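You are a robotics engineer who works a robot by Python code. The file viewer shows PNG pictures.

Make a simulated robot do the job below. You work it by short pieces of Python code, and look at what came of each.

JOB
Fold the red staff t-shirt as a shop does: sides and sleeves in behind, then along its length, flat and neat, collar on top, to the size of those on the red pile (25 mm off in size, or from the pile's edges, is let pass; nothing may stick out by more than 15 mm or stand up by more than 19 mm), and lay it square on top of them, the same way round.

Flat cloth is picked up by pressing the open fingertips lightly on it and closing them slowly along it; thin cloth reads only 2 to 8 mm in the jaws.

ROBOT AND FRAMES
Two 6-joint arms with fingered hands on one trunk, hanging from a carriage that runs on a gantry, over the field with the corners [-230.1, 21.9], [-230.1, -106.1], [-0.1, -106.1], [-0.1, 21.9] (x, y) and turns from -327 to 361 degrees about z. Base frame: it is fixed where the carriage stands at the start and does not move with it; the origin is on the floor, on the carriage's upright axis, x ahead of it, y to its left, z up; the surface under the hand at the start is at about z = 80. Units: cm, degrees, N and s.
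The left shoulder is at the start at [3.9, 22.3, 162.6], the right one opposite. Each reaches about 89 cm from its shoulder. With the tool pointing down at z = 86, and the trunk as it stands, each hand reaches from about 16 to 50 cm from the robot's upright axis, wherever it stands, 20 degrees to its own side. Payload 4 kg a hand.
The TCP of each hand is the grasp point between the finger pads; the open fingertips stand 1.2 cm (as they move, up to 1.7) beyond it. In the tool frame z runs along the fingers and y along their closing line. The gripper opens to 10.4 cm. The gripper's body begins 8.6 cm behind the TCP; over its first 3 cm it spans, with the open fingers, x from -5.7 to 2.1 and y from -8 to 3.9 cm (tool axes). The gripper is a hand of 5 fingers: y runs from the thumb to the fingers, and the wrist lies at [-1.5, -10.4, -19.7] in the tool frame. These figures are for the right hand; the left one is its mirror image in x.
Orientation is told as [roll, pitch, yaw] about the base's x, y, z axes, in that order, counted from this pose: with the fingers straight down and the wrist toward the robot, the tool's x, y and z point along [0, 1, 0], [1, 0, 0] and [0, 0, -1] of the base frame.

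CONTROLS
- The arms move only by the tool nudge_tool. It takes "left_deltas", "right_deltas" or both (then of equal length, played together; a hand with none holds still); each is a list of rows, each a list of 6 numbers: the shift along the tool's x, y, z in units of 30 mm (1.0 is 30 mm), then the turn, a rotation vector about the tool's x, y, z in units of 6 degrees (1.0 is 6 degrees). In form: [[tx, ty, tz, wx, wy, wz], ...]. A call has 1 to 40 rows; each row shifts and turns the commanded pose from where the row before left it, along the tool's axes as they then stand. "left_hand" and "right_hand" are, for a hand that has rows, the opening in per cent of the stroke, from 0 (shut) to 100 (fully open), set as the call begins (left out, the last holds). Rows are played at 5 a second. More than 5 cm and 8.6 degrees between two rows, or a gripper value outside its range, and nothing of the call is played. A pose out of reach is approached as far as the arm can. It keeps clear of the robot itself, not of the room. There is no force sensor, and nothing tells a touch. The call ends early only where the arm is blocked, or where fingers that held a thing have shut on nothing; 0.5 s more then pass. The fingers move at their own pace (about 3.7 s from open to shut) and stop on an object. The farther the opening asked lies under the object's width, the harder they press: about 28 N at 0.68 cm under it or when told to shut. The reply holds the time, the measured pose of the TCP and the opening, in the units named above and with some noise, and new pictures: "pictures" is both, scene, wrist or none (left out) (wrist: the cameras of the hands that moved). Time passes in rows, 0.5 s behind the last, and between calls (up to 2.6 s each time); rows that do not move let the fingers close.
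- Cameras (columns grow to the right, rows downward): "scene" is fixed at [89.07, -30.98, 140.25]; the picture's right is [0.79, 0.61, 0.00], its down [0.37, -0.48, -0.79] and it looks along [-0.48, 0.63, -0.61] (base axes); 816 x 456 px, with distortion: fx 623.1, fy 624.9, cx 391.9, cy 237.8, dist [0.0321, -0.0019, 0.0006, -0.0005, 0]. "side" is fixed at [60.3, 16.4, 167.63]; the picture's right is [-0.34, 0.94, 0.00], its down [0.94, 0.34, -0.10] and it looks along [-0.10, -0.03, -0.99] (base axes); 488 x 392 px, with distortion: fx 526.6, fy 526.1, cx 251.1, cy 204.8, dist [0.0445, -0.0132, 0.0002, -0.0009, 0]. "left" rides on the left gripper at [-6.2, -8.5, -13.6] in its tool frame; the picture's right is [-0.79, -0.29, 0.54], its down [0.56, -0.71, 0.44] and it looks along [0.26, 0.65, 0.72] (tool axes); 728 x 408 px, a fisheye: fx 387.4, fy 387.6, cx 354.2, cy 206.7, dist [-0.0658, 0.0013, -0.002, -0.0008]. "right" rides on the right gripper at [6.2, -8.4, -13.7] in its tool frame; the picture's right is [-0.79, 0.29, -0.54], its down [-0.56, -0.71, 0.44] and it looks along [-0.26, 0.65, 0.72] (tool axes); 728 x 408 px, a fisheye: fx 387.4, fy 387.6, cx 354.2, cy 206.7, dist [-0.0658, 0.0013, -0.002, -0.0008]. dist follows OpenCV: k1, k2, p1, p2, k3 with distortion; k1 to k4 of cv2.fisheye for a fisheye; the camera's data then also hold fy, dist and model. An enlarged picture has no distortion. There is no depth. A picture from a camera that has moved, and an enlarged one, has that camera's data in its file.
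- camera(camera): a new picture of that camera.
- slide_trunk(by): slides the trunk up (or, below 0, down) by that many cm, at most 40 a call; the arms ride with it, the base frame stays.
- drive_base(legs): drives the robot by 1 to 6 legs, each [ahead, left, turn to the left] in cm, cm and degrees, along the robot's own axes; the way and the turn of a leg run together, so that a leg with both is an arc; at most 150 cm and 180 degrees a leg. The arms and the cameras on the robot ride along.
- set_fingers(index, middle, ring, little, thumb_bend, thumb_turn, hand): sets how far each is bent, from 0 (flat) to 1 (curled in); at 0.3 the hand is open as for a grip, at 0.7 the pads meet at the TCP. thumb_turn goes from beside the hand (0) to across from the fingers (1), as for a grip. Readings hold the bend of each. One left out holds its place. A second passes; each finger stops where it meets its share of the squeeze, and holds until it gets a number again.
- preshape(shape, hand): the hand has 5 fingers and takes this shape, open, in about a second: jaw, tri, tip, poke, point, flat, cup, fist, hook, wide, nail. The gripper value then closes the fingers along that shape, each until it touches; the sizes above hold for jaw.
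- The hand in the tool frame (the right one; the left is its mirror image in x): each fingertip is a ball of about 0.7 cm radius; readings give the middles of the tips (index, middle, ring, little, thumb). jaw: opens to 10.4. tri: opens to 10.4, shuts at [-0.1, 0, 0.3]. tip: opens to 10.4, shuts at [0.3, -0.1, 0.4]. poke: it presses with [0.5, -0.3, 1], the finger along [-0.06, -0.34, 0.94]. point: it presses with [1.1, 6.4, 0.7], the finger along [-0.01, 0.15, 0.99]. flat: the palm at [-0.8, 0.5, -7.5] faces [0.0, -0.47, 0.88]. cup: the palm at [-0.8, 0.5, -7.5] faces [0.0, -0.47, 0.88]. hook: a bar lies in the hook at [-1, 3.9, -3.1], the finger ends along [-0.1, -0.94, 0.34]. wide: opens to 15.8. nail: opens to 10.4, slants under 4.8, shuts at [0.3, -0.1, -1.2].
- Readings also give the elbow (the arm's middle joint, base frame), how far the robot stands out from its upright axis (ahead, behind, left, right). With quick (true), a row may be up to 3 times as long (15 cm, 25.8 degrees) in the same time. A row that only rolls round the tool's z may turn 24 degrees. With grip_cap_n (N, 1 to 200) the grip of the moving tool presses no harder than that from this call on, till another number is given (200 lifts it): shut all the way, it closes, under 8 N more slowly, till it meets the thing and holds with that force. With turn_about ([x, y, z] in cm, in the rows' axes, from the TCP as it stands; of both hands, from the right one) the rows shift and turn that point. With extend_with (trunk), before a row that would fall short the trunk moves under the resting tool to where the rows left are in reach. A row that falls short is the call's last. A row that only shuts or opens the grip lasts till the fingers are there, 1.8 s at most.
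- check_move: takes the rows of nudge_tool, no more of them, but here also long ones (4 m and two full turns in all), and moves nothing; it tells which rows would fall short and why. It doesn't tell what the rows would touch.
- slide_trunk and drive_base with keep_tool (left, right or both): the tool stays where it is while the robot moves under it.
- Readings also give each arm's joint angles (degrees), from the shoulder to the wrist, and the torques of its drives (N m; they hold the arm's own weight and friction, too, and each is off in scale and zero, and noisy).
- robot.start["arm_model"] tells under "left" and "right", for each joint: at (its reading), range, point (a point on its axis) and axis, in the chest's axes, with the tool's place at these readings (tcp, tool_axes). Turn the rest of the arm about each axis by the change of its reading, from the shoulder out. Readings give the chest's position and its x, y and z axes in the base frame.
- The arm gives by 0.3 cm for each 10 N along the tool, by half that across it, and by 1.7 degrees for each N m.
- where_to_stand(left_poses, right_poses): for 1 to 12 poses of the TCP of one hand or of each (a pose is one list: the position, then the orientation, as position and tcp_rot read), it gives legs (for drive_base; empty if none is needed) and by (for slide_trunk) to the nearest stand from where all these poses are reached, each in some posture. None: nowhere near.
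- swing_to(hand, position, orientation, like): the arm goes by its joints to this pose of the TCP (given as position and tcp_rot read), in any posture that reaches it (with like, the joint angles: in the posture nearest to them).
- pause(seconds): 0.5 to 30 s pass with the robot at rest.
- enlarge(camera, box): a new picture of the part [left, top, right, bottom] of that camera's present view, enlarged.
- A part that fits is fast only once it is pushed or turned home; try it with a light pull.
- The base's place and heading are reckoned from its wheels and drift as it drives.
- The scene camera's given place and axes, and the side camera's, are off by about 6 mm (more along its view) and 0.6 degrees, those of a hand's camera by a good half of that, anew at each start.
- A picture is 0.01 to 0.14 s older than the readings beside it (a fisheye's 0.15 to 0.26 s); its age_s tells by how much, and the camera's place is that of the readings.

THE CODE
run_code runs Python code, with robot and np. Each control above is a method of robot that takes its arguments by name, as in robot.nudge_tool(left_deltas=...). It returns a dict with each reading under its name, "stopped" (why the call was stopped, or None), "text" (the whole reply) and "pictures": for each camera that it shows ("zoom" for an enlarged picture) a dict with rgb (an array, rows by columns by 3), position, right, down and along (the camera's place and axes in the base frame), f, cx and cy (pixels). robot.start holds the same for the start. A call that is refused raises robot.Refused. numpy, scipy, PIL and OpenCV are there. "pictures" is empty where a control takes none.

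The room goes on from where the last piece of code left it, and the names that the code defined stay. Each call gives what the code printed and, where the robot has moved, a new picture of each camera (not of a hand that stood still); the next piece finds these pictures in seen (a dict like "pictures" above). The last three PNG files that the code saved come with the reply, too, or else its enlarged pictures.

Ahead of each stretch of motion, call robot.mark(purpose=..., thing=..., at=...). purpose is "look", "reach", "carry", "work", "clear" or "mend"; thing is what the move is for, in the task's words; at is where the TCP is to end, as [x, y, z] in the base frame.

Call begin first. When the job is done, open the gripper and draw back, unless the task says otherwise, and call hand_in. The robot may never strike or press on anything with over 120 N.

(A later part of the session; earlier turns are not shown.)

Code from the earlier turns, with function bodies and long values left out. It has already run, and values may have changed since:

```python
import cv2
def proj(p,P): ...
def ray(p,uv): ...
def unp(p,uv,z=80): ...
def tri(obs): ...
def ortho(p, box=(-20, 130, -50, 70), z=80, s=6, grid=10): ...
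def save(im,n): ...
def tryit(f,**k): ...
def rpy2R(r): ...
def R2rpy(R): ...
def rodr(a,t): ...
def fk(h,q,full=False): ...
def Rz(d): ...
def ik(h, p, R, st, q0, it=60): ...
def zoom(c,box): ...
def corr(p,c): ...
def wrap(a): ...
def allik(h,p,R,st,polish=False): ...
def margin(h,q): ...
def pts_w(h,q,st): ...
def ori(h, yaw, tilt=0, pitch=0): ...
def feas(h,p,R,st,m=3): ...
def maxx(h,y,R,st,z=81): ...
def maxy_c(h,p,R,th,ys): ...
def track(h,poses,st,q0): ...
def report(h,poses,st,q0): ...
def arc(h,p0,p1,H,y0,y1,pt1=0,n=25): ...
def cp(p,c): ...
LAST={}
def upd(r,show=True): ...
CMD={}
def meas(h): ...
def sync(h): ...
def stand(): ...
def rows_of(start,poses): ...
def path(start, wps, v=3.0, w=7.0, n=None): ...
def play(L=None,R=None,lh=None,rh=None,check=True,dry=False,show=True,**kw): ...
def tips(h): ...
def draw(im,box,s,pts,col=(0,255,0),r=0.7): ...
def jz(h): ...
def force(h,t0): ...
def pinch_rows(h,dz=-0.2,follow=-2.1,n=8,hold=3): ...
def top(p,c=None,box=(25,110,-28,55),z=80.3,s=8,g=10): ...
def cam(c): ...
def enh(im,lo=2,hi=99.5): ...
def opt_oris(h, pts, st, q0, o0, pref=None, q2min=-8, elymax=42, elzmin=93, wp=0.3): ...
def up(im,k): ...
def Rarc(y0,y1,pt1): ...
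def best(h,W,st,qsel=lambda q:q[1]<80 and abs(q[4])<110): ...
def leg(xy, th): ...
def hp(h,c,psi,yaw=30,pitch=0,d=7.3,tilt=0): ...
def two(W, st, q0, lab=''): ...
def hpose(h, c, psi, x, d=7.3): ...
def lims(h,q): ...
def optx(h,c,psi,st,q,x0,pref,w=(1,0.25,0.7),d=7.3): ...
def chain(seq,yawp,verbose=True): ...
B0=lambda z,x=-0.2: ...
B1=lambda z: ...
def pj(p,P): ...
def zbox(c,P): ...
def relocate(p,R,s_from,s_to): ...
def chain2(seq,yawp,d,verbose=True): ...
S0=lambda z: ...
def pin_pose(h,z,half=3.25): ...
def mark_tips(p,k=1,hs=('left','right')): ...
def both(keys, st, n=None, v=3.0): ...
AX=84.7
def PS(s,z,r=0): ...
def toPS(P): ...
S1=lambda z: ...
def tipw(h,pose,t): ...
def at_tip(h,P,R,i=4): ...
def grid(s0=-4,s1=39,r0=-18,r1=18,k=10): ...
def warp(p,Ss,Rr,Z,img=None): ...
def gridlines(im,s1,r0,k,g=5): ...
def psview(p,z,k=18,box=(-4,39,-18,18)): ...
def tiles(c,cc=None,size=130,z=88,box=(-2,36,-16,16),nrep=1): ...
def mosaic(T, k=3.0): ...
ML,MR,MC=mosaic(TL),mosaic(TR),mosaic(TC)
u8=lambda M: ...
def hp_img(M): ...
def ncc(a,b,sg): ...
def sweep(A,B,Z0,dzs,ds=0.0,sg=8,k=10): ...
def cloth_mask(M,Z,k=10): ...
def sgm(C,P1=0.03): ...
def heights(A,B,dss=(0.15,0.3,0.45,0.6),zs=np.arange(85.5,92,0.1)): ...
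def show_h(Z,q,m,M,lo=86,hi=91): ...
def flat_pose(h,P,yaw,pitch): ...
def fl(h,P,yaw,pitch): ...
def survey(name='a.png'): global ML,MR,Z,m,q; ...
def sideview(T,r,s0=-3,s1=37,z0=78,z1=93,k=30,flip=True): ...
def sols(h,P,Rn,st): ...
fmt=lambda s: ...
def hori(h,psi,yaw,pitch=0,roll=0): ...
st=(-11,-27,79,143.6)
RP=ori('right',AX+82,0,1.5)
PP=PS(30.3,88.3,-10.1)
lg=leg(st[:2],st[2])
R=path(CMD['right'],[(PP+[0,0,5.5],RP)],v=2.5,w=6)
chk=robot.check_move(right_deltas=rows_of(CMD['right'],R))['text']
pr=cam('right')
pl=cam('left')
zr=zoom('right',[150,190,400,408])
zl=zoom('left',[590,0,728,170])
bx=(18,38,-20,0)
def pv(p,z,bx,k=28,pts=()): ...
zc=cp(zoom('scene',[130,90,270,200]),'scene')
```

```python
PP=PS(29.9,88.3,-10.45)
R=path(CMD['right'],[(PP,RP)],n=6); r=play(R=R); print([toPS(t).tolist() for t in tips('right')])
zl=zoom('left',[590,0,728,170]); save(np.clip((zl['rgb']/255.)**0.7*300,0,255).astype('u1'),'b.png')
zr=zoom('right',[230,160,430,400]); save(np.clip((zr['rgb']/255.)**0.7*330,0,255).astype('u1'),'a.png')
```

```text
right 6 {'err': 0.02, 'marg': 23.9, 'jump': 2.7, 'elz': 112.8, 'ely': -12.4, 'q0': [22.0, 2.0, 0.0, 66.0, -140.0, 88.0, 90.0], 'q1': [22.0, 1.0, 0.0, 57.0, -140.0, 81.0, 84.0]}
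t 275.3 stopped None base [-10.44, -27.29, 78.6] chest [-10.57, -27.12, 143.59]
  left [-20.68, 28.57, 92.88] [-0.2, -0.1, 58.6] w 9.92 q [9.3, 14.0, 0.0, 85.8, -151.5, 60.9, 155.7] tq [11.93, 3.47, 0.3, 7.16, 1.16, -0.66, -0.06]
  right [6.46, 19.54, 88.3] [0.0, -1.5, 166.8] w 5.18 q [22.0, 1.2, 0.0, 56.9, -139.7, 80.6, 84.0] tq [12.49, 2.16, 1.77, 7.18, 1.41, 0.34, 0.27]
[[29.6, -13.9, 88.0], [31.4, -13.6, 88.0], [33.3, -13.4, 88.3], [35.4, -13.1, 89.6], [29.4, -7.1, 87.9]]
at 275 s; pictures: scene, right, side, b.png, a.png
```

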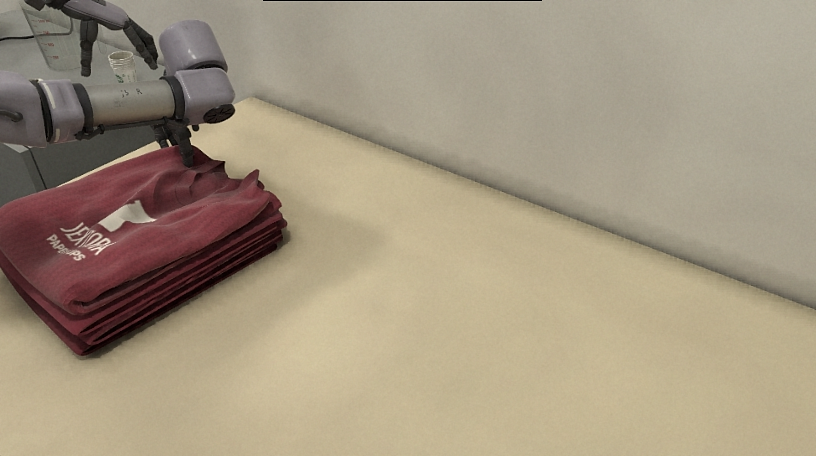

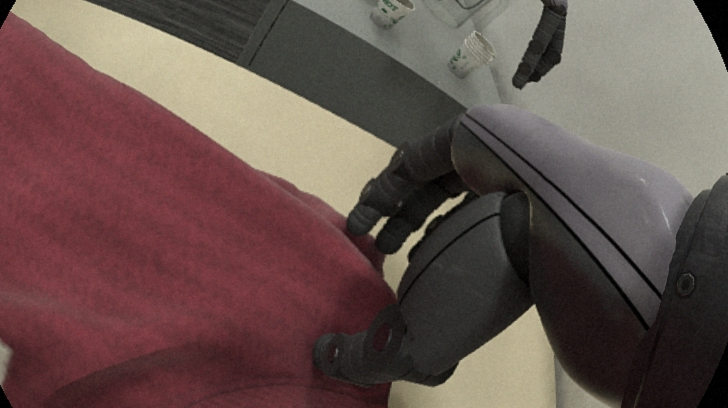

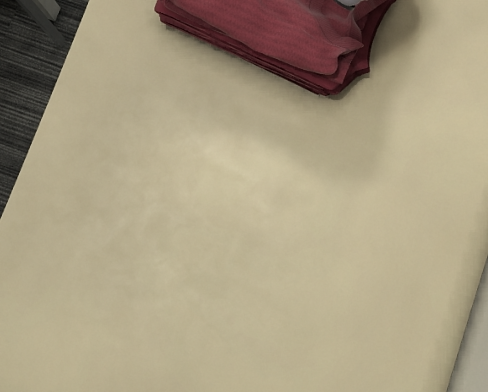

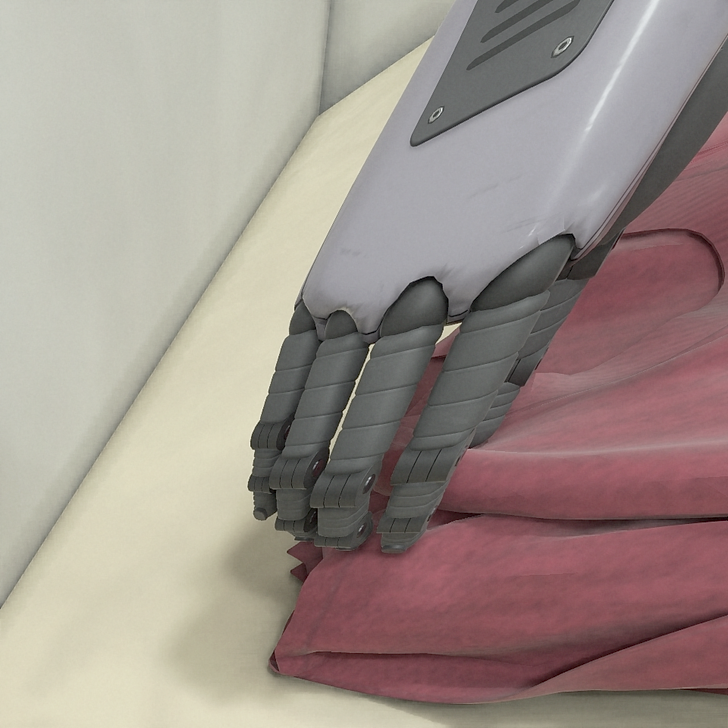

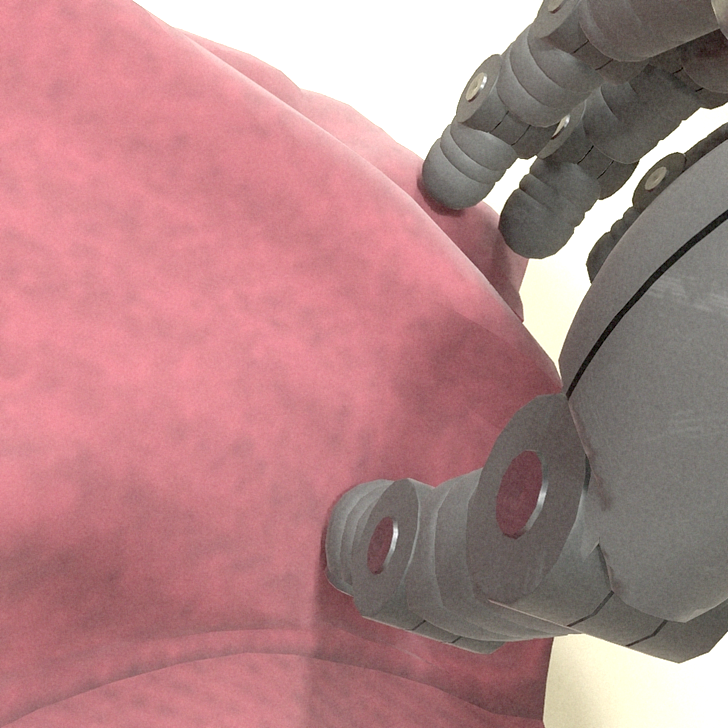

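```python
RP2=ori('right',AX+82,0,4.0); PP2=PP+[0,0,-0.2]
R=[(PP2,RP2)]; y=RP2[:,1].copy(); y[2]=0; y/=np.linalg.norm(y)
R+=[(PP2-y*1.1*min(1,(i+1)/9),RP2) for i in range(12)]
r=play(R=R,rh=0,grip_cap_n=14); print(LAST['right_fingertips'],[toPS(t).tolist() for t in tips('right')])
zl=zoom('left',[590,0,728,170]); save(np.clip((zl['rgb']/255.)**0.7*300,0,255).astype('u1'),'b.png')
zr=zoom('right',[230,160,430,400]); save(enh(zr['rgb']),'a.png')
```

```text
right 13 {'err': 0.0, 'marg': 24.7, 'jump': 0.1, 'elz': 112.8, 'ely': -12.4, 'q0': [22.0, 2.0, 0.0, 55.0, -137.0, 80.0, 82.0], 'q1': [22.0, 3.0, 0.0, 55.0, -135.0, 80.0, 82.0]}
t 277.9 stopped None base [-10.44, -27.29, 78.6] chest [-10.57, -27.11, 143.59]
  left [-20.68, 28.58, 92.89] [-0.2, -0.1, 58.6] w 9.92 q [9.3, 14.0, 0.0, 85.8, -151.5, 60.9, 155.7] tq [11.96, 3.34, 0.34, 7.17, 1.13, -0.64, -0.05]
  right [7.51, 19.29, 88.13] [0.1, -4.1, 166.3] w 0.0 q [21.8, 3.1, 0.0, 55.2, -135.2, 80.0, 82.0] tq [12.28, 2.04, 1.79, 6.5, 1.36, 0.32, 0.23]
[[0.56, 0.46, 0.36], [-0.96, 0.53, 0.48], [-2.58, -0.01, 0.14], [-4.33, 0.06, -1.31], [-0.05, -1.3, 0.39]] [[29.3, -9.9, 87.8], [30.8, -9.8, 87.7], [32.4, -9.0, 88.0], [34.1, -8.7, 89.4], [29.7, -8.1, 87.6]]
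at 278 s; pictures: scene, right, side, b.png, a.png
```

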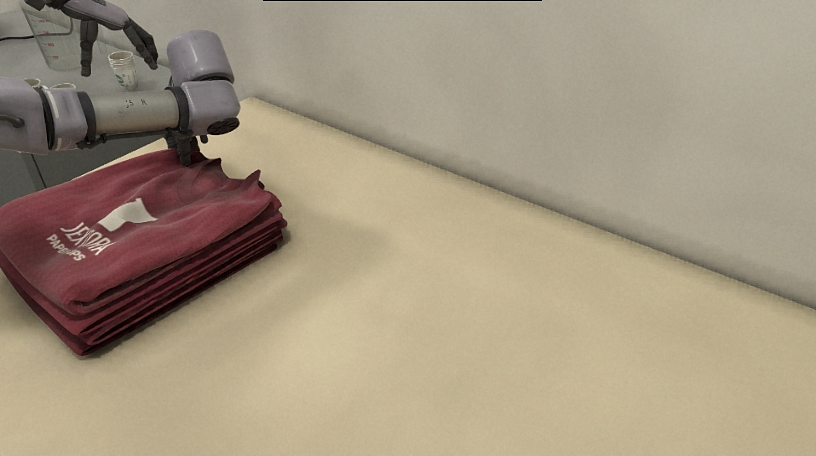

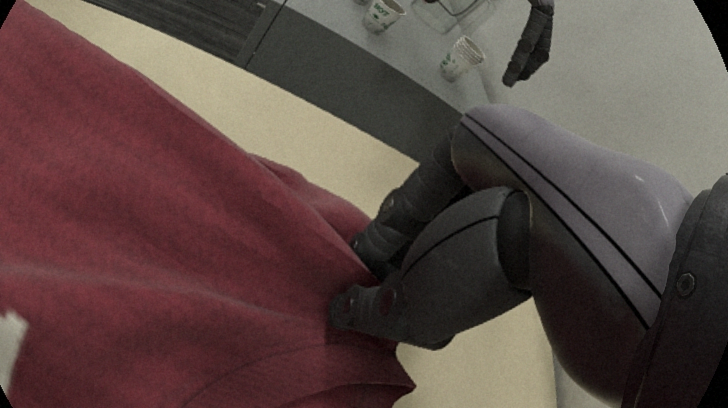

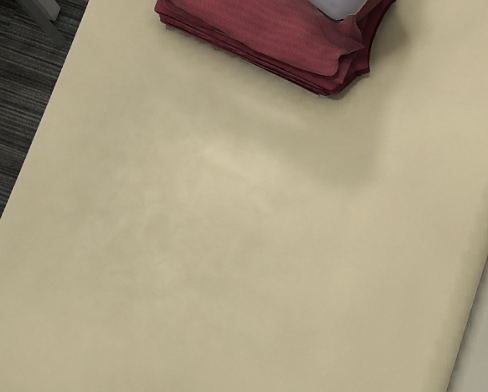

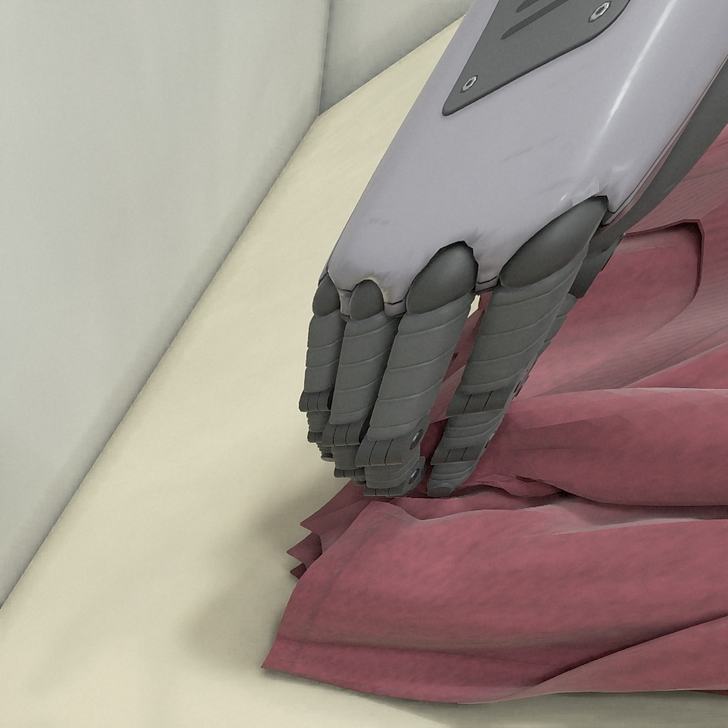

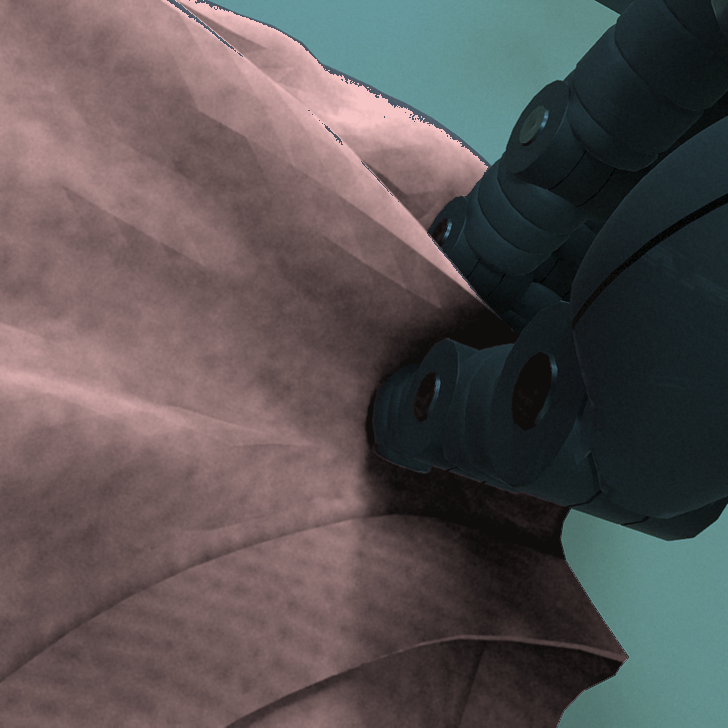

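```python
robot.mark(purpose='mend',thing="lift the red t-shirt's left shoulder off the loose flap",at=[float(v) for v in PS(19,102,2)])
R=path(CMD['right'],[(PS(28.3,94.5,-8.2),ori('right',AX+78,0,2))],n=7); r=play(R=R); print(LAST['right_fingertips'])
zl=zoom('left',[590,0,728,170]); save(np.clip((zl['rgb']/255.)**0.7*300,0,255).astype('u1'),'b.png')
```

```text
right 7 {'err': 0.02, 'marg': 26.0, 'jump': 4.1, 'elz': 111.8, 'ely': -12.9, 'q0': [21.0, 3.0, 0.0, 57.0, -136.0, 81.0, 83.0], 'q1': [17.0, 5.0, 0.0, 75.0, -137.0, 89.0, 95.0]}
t 279.9 stopped None base [-10.44, -27.29, 78.6] chest [-10.57, -27.12, 143.59]
  left [-20.68, 28.57, 92.88] [-0.3, -0.1, 58.6] w 9.92 q [9.3, 14.0, 0.0, 85.8, -151.5, 60.9, 155.7] tq [11.67, 2.99, 0.25, 7.28, 1.09, -0.66, -0.05]
  right [8.55, 17.64, 94.52] [0.1, -1.9, 162.8] w 0.0 q [17.3, 4.8, 0.0, 75.0, -136.7, 88.9, 95.2] tq [12.12, 2.72, 1.79, 6.8, 1.42, 0.06, 0.18]
[[0.56, 0.46, 0.36], [-0.96, 0.53, 0.48], [-2.58, -0.01, 0.14], [-4.33, 0.06, -1.31], [-0.05, -1.3, 0.39]]
at 280 s; pictures: scene, right, side, b.png
```

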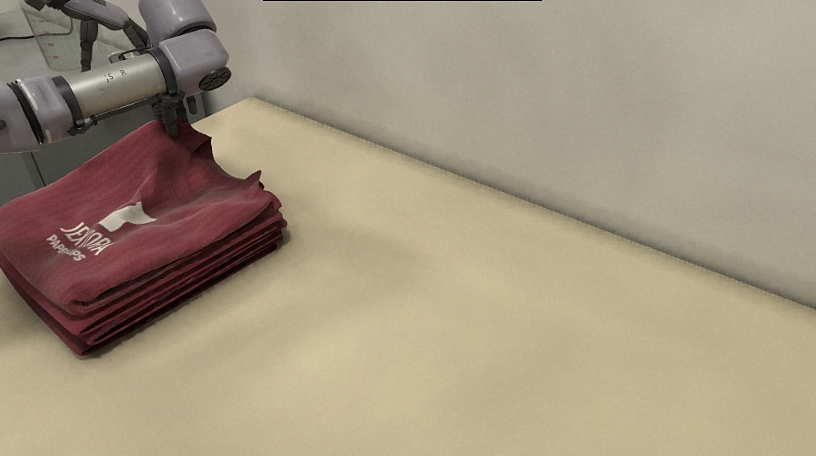

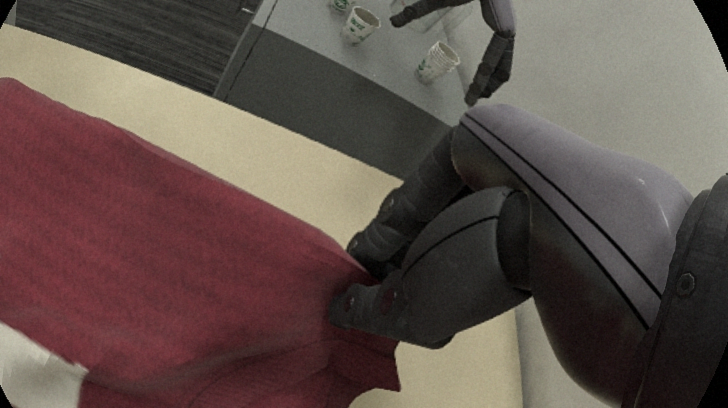

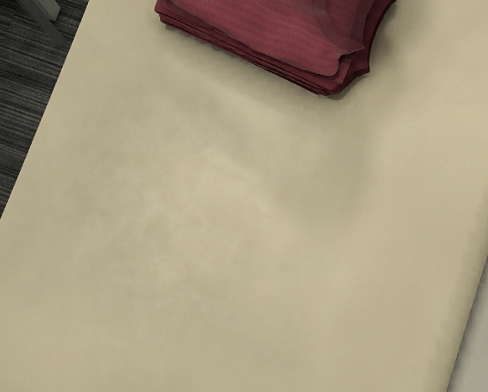

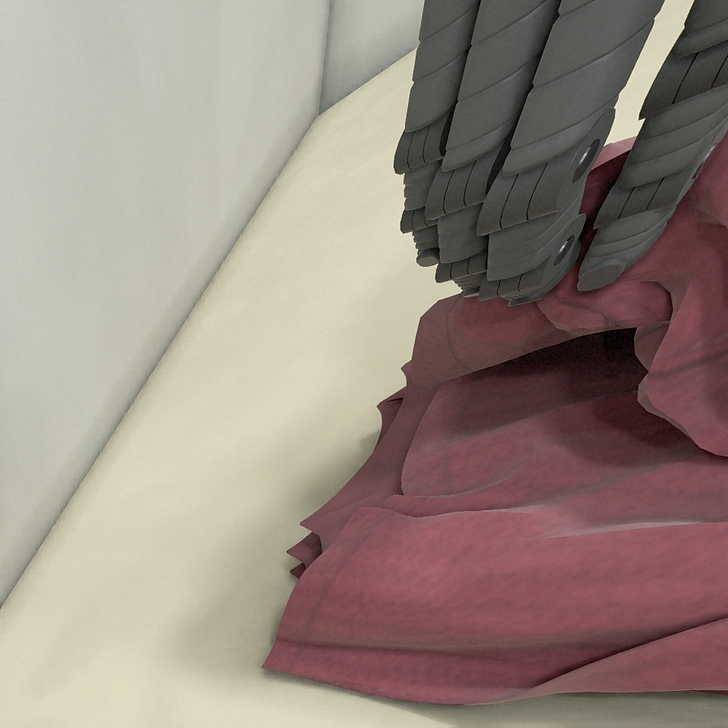

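```python
R=path(CMD['right'],[(PS(24.5,99.5,-4),ori('right',AX+68,0,0)),(PS(19.5,102,2),ori('right',AX+56,0,-2))],v=1.8)
st2=(-4.5,-30.5,67,143.6); print(fmt(sols('right',*R[-1],st2)))
chk=robot.check_move(right_deltas=rows_of(CMD['right'],R))['text']; print(len(R),chk[:100])
if chk.startswith('every row'):
    r=play(R=R)
    lg=leg(st2[:2],st2[2]); r=upd(robot.drive_base(legs=[lg],keep_tool='right')); print(r['text'][:200] if r['stopped'] else '')
    for h in CMD: sync(h); print(h,toPS(CMD[h][0]))
    print(LAST['right_fingertips'])
    zl=zoom('left',[380,0,728,330]); save(enh(zl['rgb']),'a.png')
```

```text
[[12, -3, 99, -149, 98, 115]]
12 every row is in reach
right fingertips at the last pose, as now bent (base frame): [[17.2, 7.8, 101.
right 12 {'err': 0.01, 'marg': 23.4, 'jump': 4.2, 'elz': 111.1, 'ely': -15.6, 'q0': [17.0, 5.0, 0.0, 76.0, -136.0, 89.0, 96.0], 'q1': [2.0, 28.0, 0.0, 106.0, -123.0, 85.0, 128.0]}
t 283.0 stopped None base [-10.44, -27.29, 78.6] chest [-10.58, -27.11, 143.59]
  left [-20.7, 28.58, 92.89] [-0.2, -0.1, 58.6] w 9.92 q [9.3, 14.0, 0.0, 85.8, -151.4, 60.9, 155.7] tq [11.71, 2.88, 0.31, 7.4, 1.07, -0.65, -0.05]
  right [17.83, 8.09, 101.99] [0.2, 1.9, 140.7] w 0.0 q [1.9, 27.8, 0.0, 106.0, -123.0, 84.5, 128.5] tq [7.45, 8.41, 1.8, 6.3, 1.28, -0.12, 0.28]
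t 285.6 stopped None base [-4.44, -30.55, 67.2] chest [-4.72, -30.34, 143.59]
  left [-3.44, 26.27, 92.9] [-0.2, -0.1, 47.0] w 9.92 q [9.3, 14.0, 0.0, 85.8, -151.5, 60.9, 155.7] tq [11.77, 3.67, 0.27, 7.0, 1.23, -0.66, -0.08]
  right [17.75, 8.01, 102.01] [0.1, 2.0, 140.5] w 0.0 q [11.8, -2.6, 0.0, 99.2, -148.9, 98.4, 115.1] tq [9.61, 1.16, 1.78, 7.0, 1.37, -0.13, 0.25]

left [ 35.7 -20.9  92.9]
right [ 19.5   1.9 102. ]
[[0.56, 0.46, 0.36], [-0.96, 0.53, 0.48], [-2.58, -0.01, 0.14], [-4.33, 0.06, -1.31], [-0.09, -1.25, 0.38]]
at 286 s; pictures: scene, right, left, side, a.png
```

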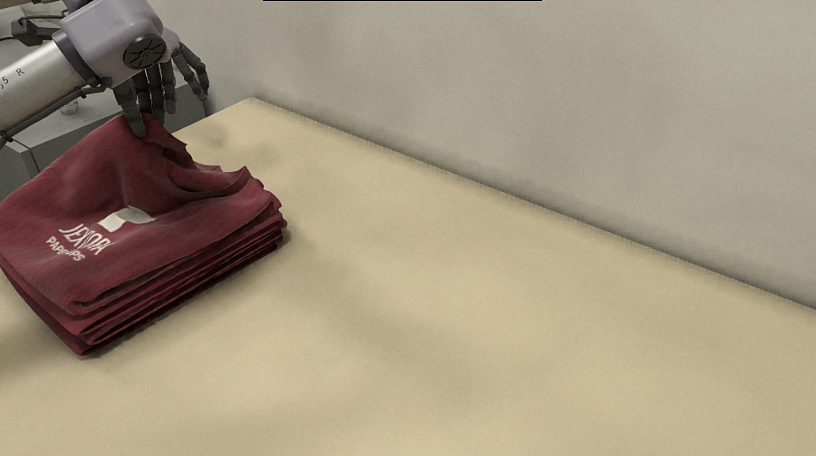

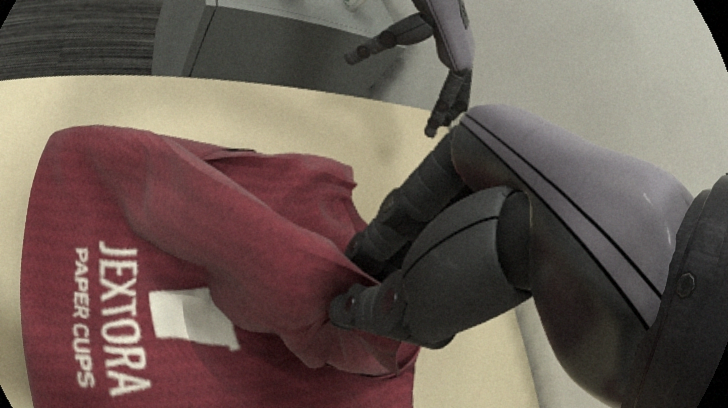

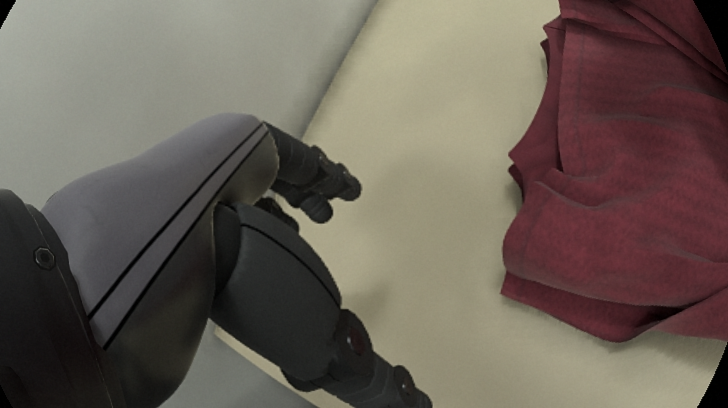

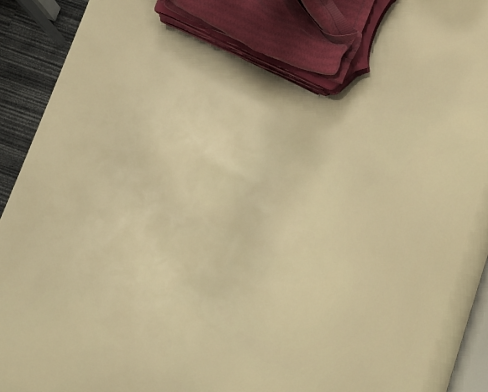

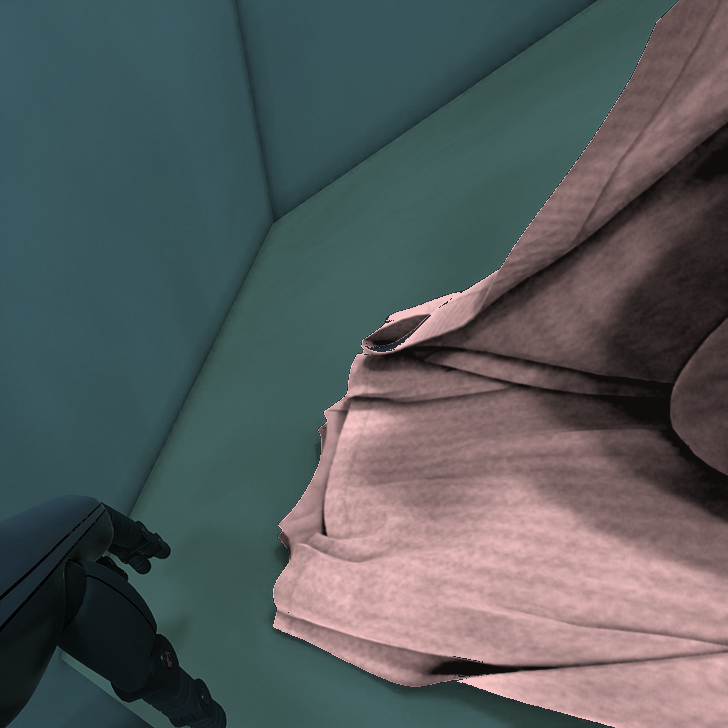

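```python
pl=cam('left'); pr=cam('right'); print(toPS(pl['position']))
for z in (80.3,81,82): print(z,'corner',toPS(unp(pl,(501,293),z)),'seam low',toPS(unp(pl,(618,341),z)))
X,e=tri([(pl,(507,235)),(pr,(353,172))]); print('bulge',toPS(X),e)
X,e=tri([(pl,(537,181)),(pr,(352,200))]); print('hem notch',toPS(X),e)
z1=zoom('left',[480,120,680,360]); save(enh(z1['rgb']),'a.png')
save(np.hstack([pv(z1,80.6,(18,40,-26,-4),k=26),pv(pl,86,(18,40,-20,8),k=26)]),'b.png')
```

```text
[ 25.2 -21.3 106.5]
80.3 corner [ 33.4 -17.1  80.3] seam low [ 23.8 -17.6  80.3]
81 corner [ 33.1 -17.2  81. ] seam low [ 23.8 -17.7  81. ]
82 corner [ 32.8 -17.3  82. ] seam low [ 23.9 -17.8  82. ]
bulge [ 33.1 -14.4  85.8] [0.4313752567085273, 0.4313752567085082]
hem notch [ 32.2 -10.7  86.1] [0.2690907321550473, 0.2690907321550377]
at 286 s; pictures: a.png, b.png
```

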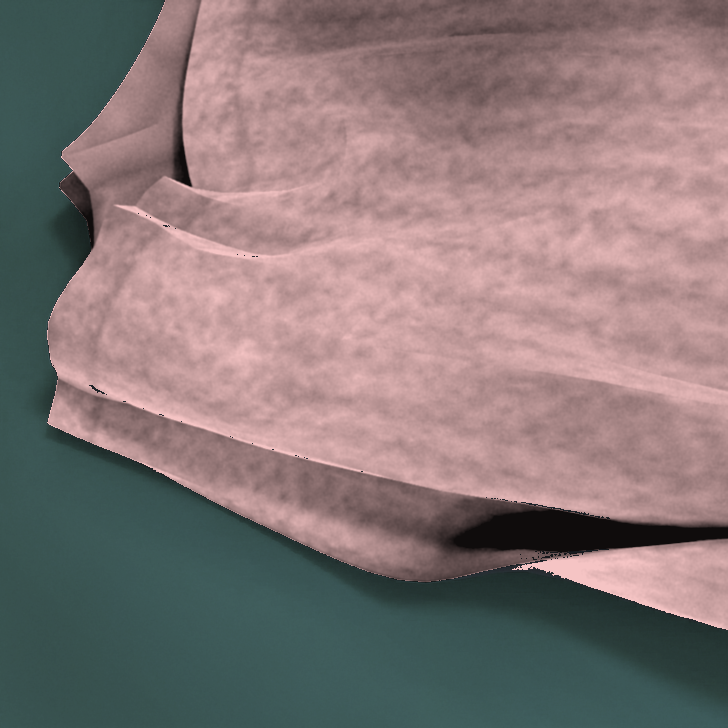

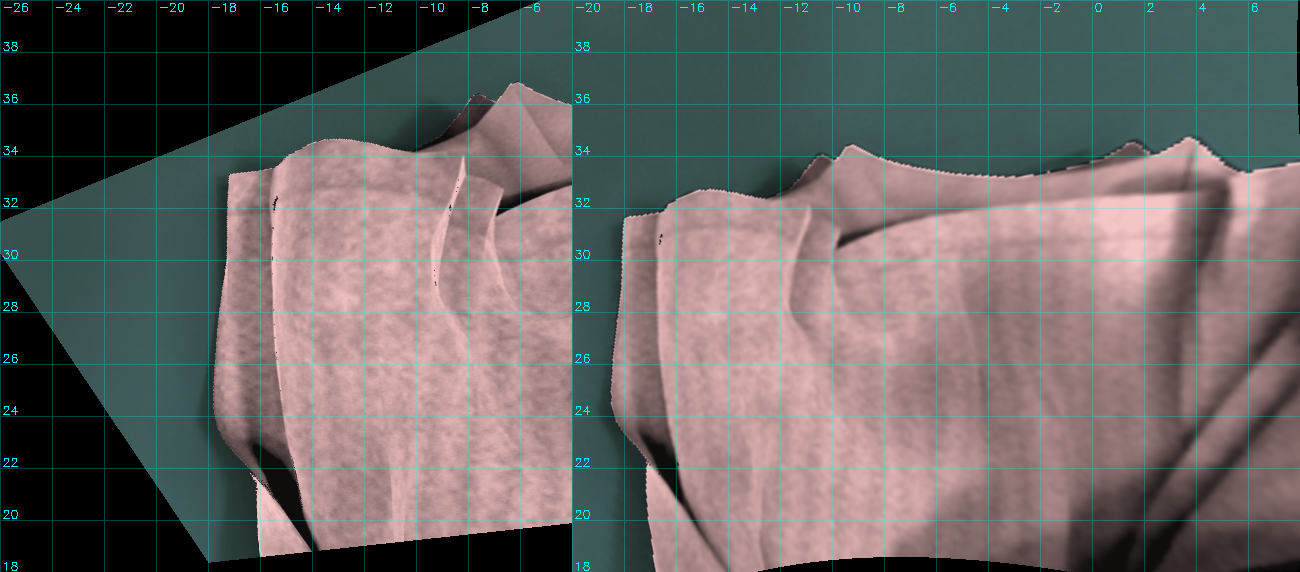

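```python
zq=zoom('left',[590,0,728,170])
def moved_cam(p,now,then):
    Rm=then[1]@now[1].T; o=dict(p)
    o['position']=then[0]+Rm@(np.array(p['position'])-now[0])
    for k in('right','down','along'): o[k]=Rm@np.array(p[k])
    return o
zold=moved_cam(zq,meas('left'),(np.array([-20.68,28.57,92.88]),rpy2R([-0.25,-0.1,58.6])))
for nm,a,b in(('corner',(263,667),(48,424)),('pile tip',(300,525),(62,154)),('pile tip2',(287,551),(59,184)),('seam low',(485,702),(425,581))):
    X,e=tri([(zold,a),(z1,b)]); print(nm,toPS(X),np.round(e,2))
```

```text
corner [ 33.3 -17.2  80.4] [0. 0.]
pile tip [35.5 -7.9 83.4] [0.01 0.01]
pile tip2 [35.9 -8.2 81.7] [0.02 0.02]
seam low [ 23.6 -17.5  80.9] [0.34 0.34]
at 286 s; pictures: 469_zoom.png
```

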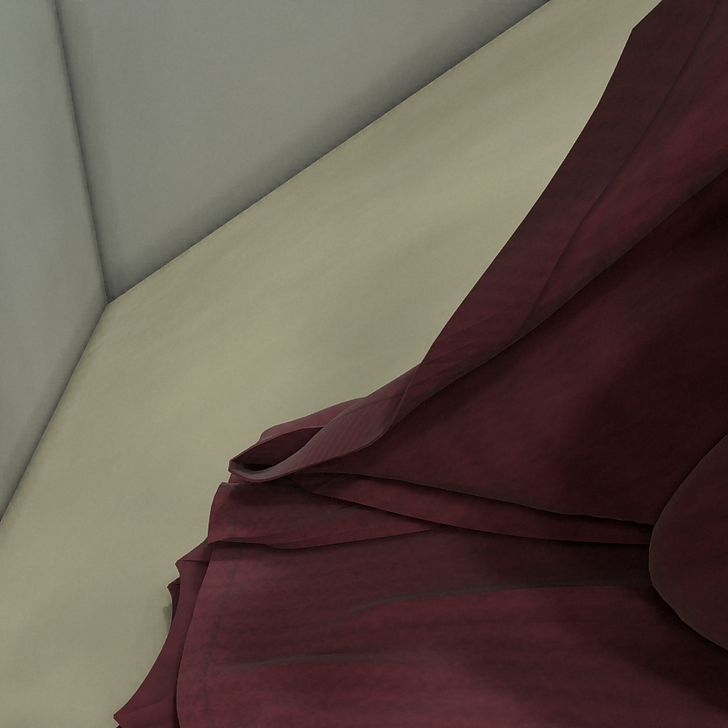

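```python
RC=ori('left',AX-48,0,1.0)
L=path(CMD['left'],[(PS(34.1,85,-17.4),RC),(PS(33.8,81.5,-17.3),RC),(PS(32.4,81.35,-17.2),RC)],v=1.8)
chk=robot.check_move(left_deltas=rows_of(CMD['left'],L))['text']; print(len(L),chk[:100])
if chk.startswith('every row'):
    robot.mark(purpose='mend',thing="hanging left hem corner of the red t-shirt",at=[float(v) for v in L[-1][0]])
    r=play(L=[CMD['left']]*0+L,lh=35,grip_cap_n=14); print([toPS(t).tolist() for t in tips('left')],LAST['left_grip_width'])
    zl=zoom('left',[290,170,500,400]); save(enh(zl['rgb']),'a.png')
```

```text
11 every row is in reach
left fingertips at the last pose, as now bent (base frame): [[5.4, 25.2, 81.2]
left 11 {'err': 0.02, 'marg': 12.5, 'jump': 4.7, 'elz': 110.3, 'ely': -7.2, 'q0': [9.0, 13.0, 0.0, 85.0, -151.0, 60.0, 155.0], 'q1': [9.0, 7.0, 0.0, 63.0, -143.0, 43.0, 129.0]}
t 289.0 stopped None base [-4.43, -30.55, 67.2] chest [-4.7, -30.36, 143.59]
  left [0.04, 22.55, 81.38] [0.1, -1.1, 36.8] w 3.52 q [9.0, 6.7, 0.0, 62.8, -143.1, 42.9, 129.5] tq [10.93, 1.73, 0.34, 6.49, 1.18, -0.41, -0.1]
  right [17.8, 7.95, 101.98] [0.1, 2.0, 140.5] w 0.0 q [11.8, -2.6, 0.0, 99.2, -148.9, 98.4, 115.1] tq [10.14, 1.01, 1.79, 7.01, 1.3, -0.11, 0.24]
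[[33.5, -14.7, 81.0], [34.8, -15.9, 81.1], [36.1, -17.1, 81.5], [37.7, -18.5, 82.6], [30.6, -19.0, 81.0]] 3.52
at 289 s; pictures: scene, left, side, a.png
```

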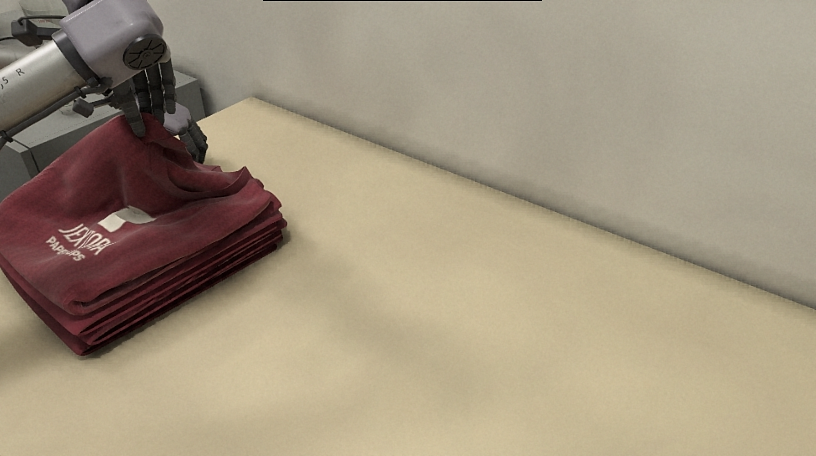

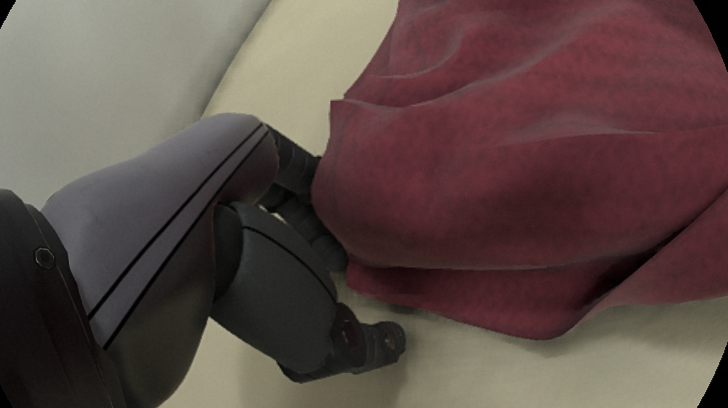

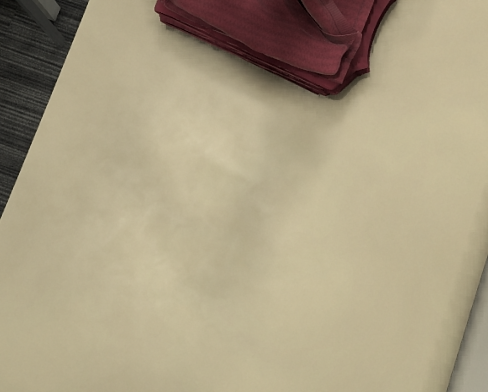

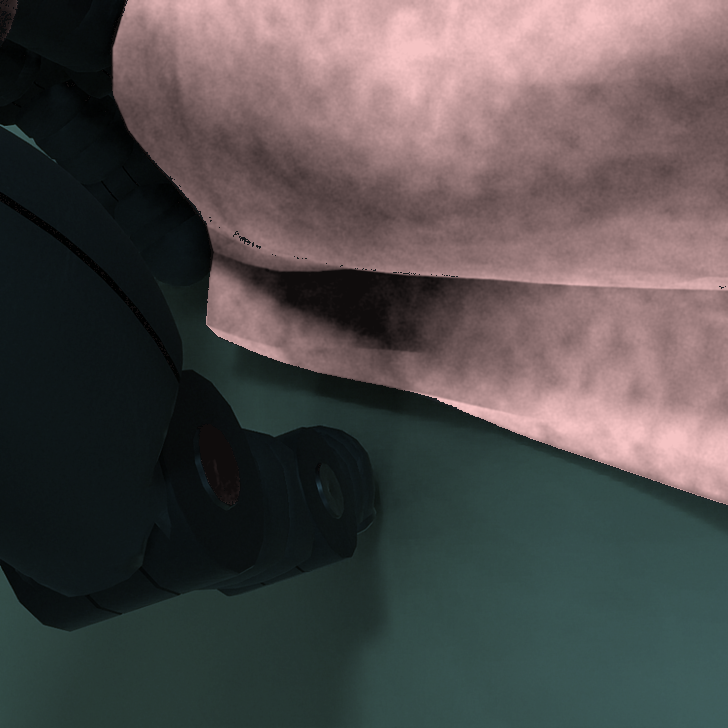

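```python
p0=CMD['left'][0]; p1_=PS(32.0,81.25,-17.1)
L=[(p0+(p1_-p0)*min(1,(i+1)/4),RC) for i in range(10)]
r=play(L=L,lh=0,grip_cap_n=14); print(LAST['left_fingertips'])
zl=zoom('left',[290,170,500,400]); save(enh(zl['rgb']),'a.png')
g=LAST['left_fingertips']; gap=g[0][1]-g[4][1]; print(gap)
if gap>1.1:
    L=path(CMD['left'],[(PS(32.8,84,-19.5),RC),(PS(32.8,89,-19.5),RC)],v=1.6)
    r=play(L=L); print(LAST['left_fingertips'])
```

```text
left 10 {'err': 0.0, 'marg': 20.8, 'jump': 0.2, 'elz': 110.2, 'ely': -8.8, 'q0': [9.0, 7.0, 0.0, 63.0, -143.0, 43.0, 129.0], 'q1': [9.0, 7.0, 0.0, 63.0, -143.0, 43.0, 129.0]}
t 291.2 stopped None base [-4.43, -30.55, 67.2] chest [-4.69, -30.34, 143.59]
  left [0.06, 22.2, 81.36] [0.0, -1.0, 36.8] w 0.0 q [8.4, 6.6, 0.0, 63.6, -143.5, 43.1, 129.9] tq [10.38, 1.14, 0.32, 5.92, 0.89, -0.25, -0.09]
  right [17.81, 7.99, 101.99] [0.1, 2.0, 140.5] w 0.0 q [11.8, -2.6, 0.0, 99.2, -148.9, 98.4, 115.1] tq [10.1, 0.59, 1.81, 6.81, 1.33, -0.05, 0.26]
[[-0.63, 0.41, 0.41], [1.04, 0.25, 0.46], [2.5, 0.07, -0.02], [4.29, 0.06, -1.24], [0.15, -0.9, 0.47]]
1.31
left 8 {'err': 0.02, 'marg': 19.2, 'jump': 3.3, 'elz': 110.3, 'ely': -8.8, 'q0': [8.0, 7.0, 0.0, 64.0, -143.0, 44.0, 130.0], 'q1': [6.0, 12.0, 0.0, 81.0, -145.0, 56.0, 140.0]}
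t 293.3 stopped None base [-4.43, -30.55, 67.2] chest [-4.7, -30.36, 143.59]
  left [-2.26, 23.11, 88.97] [0.1, -1.0, 36.8] w 0.0 q [6.2, 11.8, 0.0, 80.9, -145.0, 56.1, 140.1] tq [11.43, 3.27, 0.31, 7.28, 1.22, -0.49, -0.01]
  right [17.8, 7.95, 101.98] [0.1, 2.0, 140.5] w 0.0 q [11.8, -2.6, 0.0, 99.2, -148.9, 98.4, 115.1] tq [10.14, 0.32, 1.86, 7.01, 1.29, -0.06, 0.24]
[[-0.63, 0.41, 0.41], [0.95, 0.39, 0.55], [2.5, 0.07, -0.02], [4.29, 0.06, -1.24], [0.15, -0.9, 0.47]]
at 293 s; pictures: scene, left, side, a.png
```

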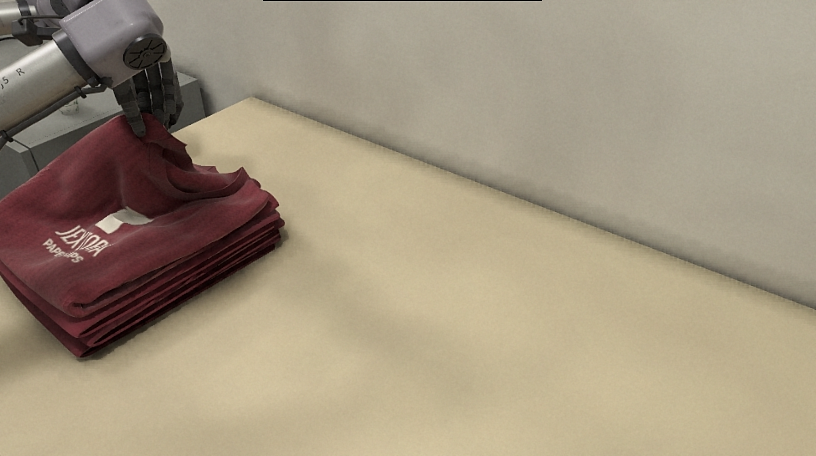

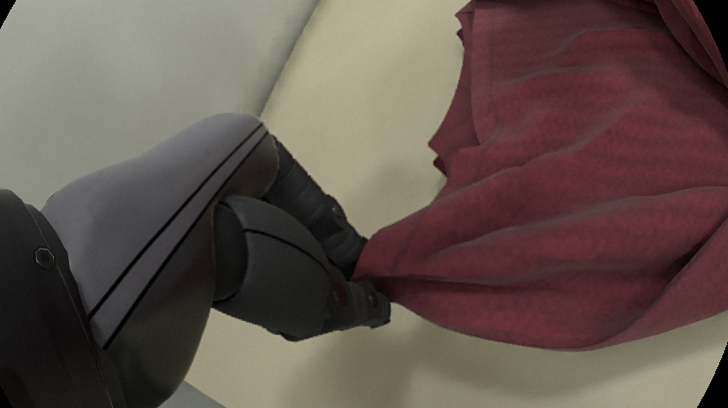

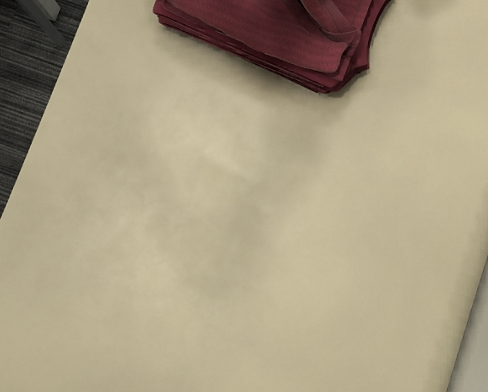

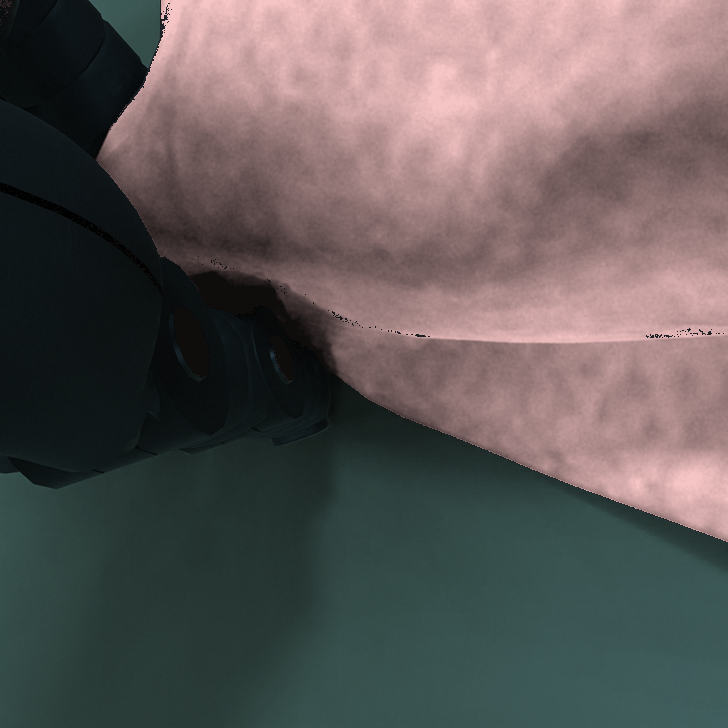

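```python
L=path(CMD['left'],[(PS(32.3,94.3,-16.5),ori('left',AX-52,0,0)),(PS(32.2,94.3,-10.5),ori('left',AX-60,0,0)),(PS(32.3,90.5,-6.3),ori('left',AX-68,0,0))],v=1.5)
chk=robot.check_move(left_deltas=rows_of(CMD['left'],L))['text']; print(len(L),chk[:100])
if chk.startswith('every row'):
    robot.mark(purpose='mend',thing="fold the red t-shirt's left lower flap inward",at=[float(v) for v in L[-1][0]])
    r=play(L=L); print(LAST['left_fingertips'])
    pr=cam('right'); zr=zoom('right',[100,90,430,330]); save(enh(zr['rgb']),'a.png')
```

```text
15 every row is in reach
left fingertips at the last pose, as now bent (base frame): [[11.3, 21.0, 90.2
left 15 {'err': 0.02, 'marg': 11.3, 'jump': 4.0, 'elz': 110.5, 'ely': -6.1, 'q0': [6.0, 12.0, 0.0, 82.0, -145.0, 57.0, 140.0], 'q1': [18.0, -2.0, 0.0, 69.0, -152.0, 64.0, 122.0]}
t 296.8 stopped None base [-4.43, -30.55, 67.2] chest [-4.7, -30.36, 143.59]
  left [10.87, 21.43, 90.54] [0.0, -0.1, 16.7] w 0.0 q [18.0, -2.5, 0.0, 68.8, -151.8, 64.1, 122.4] tq [13.77, -1.6, 0.3, 7.04, 1.39, -0.43, -0.06]
  right [17.79, 7.96, 101.98] [0.1, 2.0, 140.5] w 0.0 q [11.8, -2.6, 0.0, 99.2, -148.9, 98.4, 115.1] tq [10.2, 1.07, 1.96, 6.82, 1.3, -0.08, 0.25]
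[[-0.59, 0.28, 0.45], [1.0, 0.38, 0.55], [2.5, 0.07, -0.02], [4.29, 0.06, -1.24], [0.15, -0.9, 0.47]]
at 297 s; pictures: scene, left, side, a.png
```

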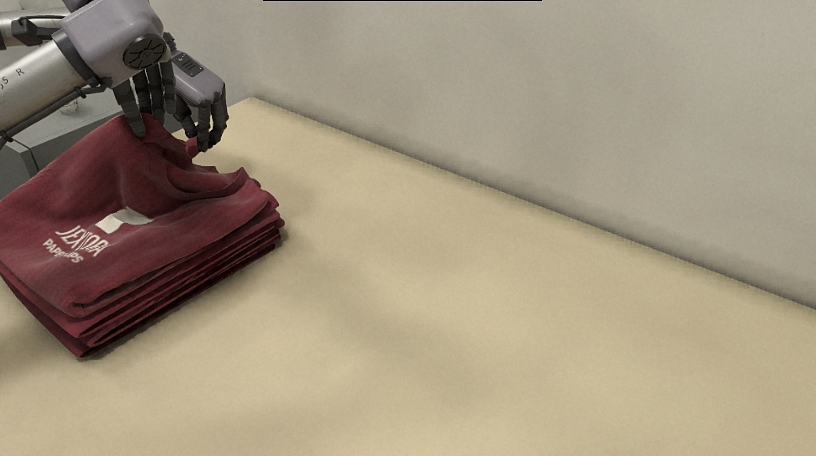

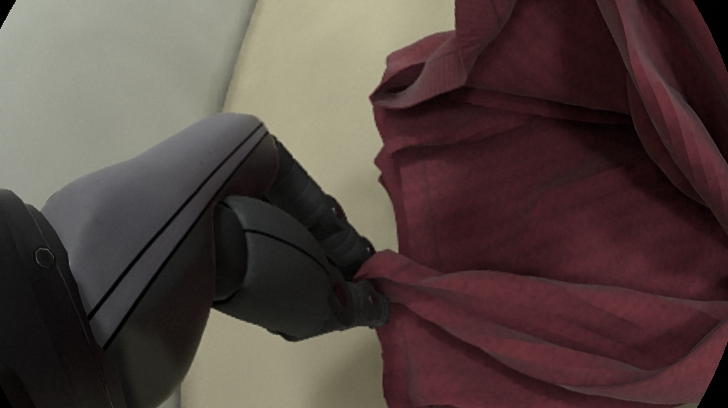

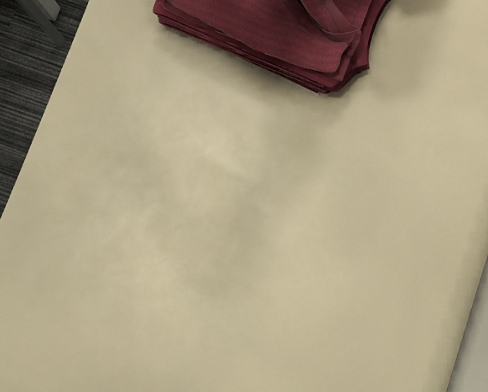

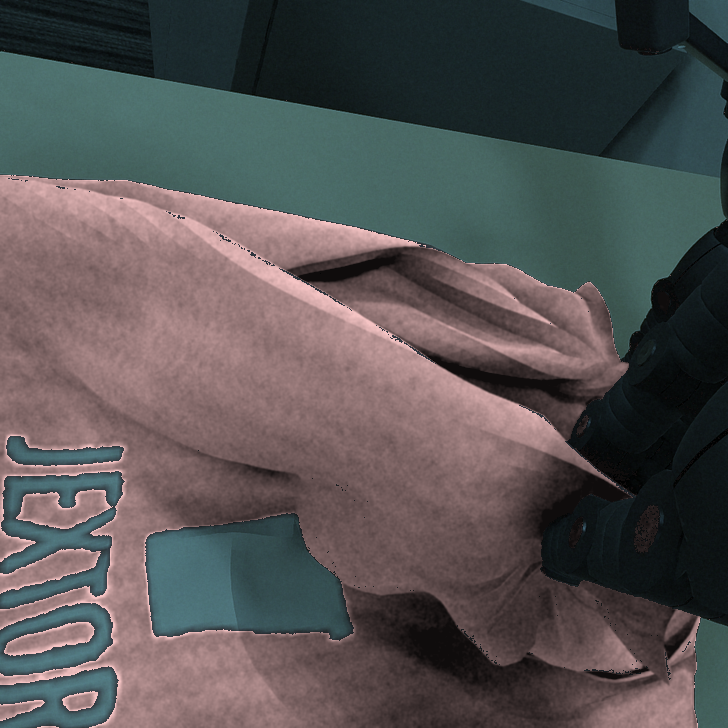

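```python
pl=cam('left'); z1=zoom('left',[340,210,560,408]); z2=zoom('left',[520,190,728,408])
save(np.hstack([enh(z1['rgb']),enh(z2['rgb'])]),'a.png')
zr=zoom('right',[215,130,385,260]); save(enh(zr['rgb']),'b.png')
print(toPS(pl['position']),toPS(pr['position']))
save(np.hstack([pv(pl,87.5,(10,38,-20,8),k=24),pv(pr,87.5,(10,38,-20,8),k=24)]),'c.png')
```

```text
[ 23.3 -11.9 104.1] [  9.9   5.  116. ]
at 297 s; pictures: a.png, b.png, c.png
```

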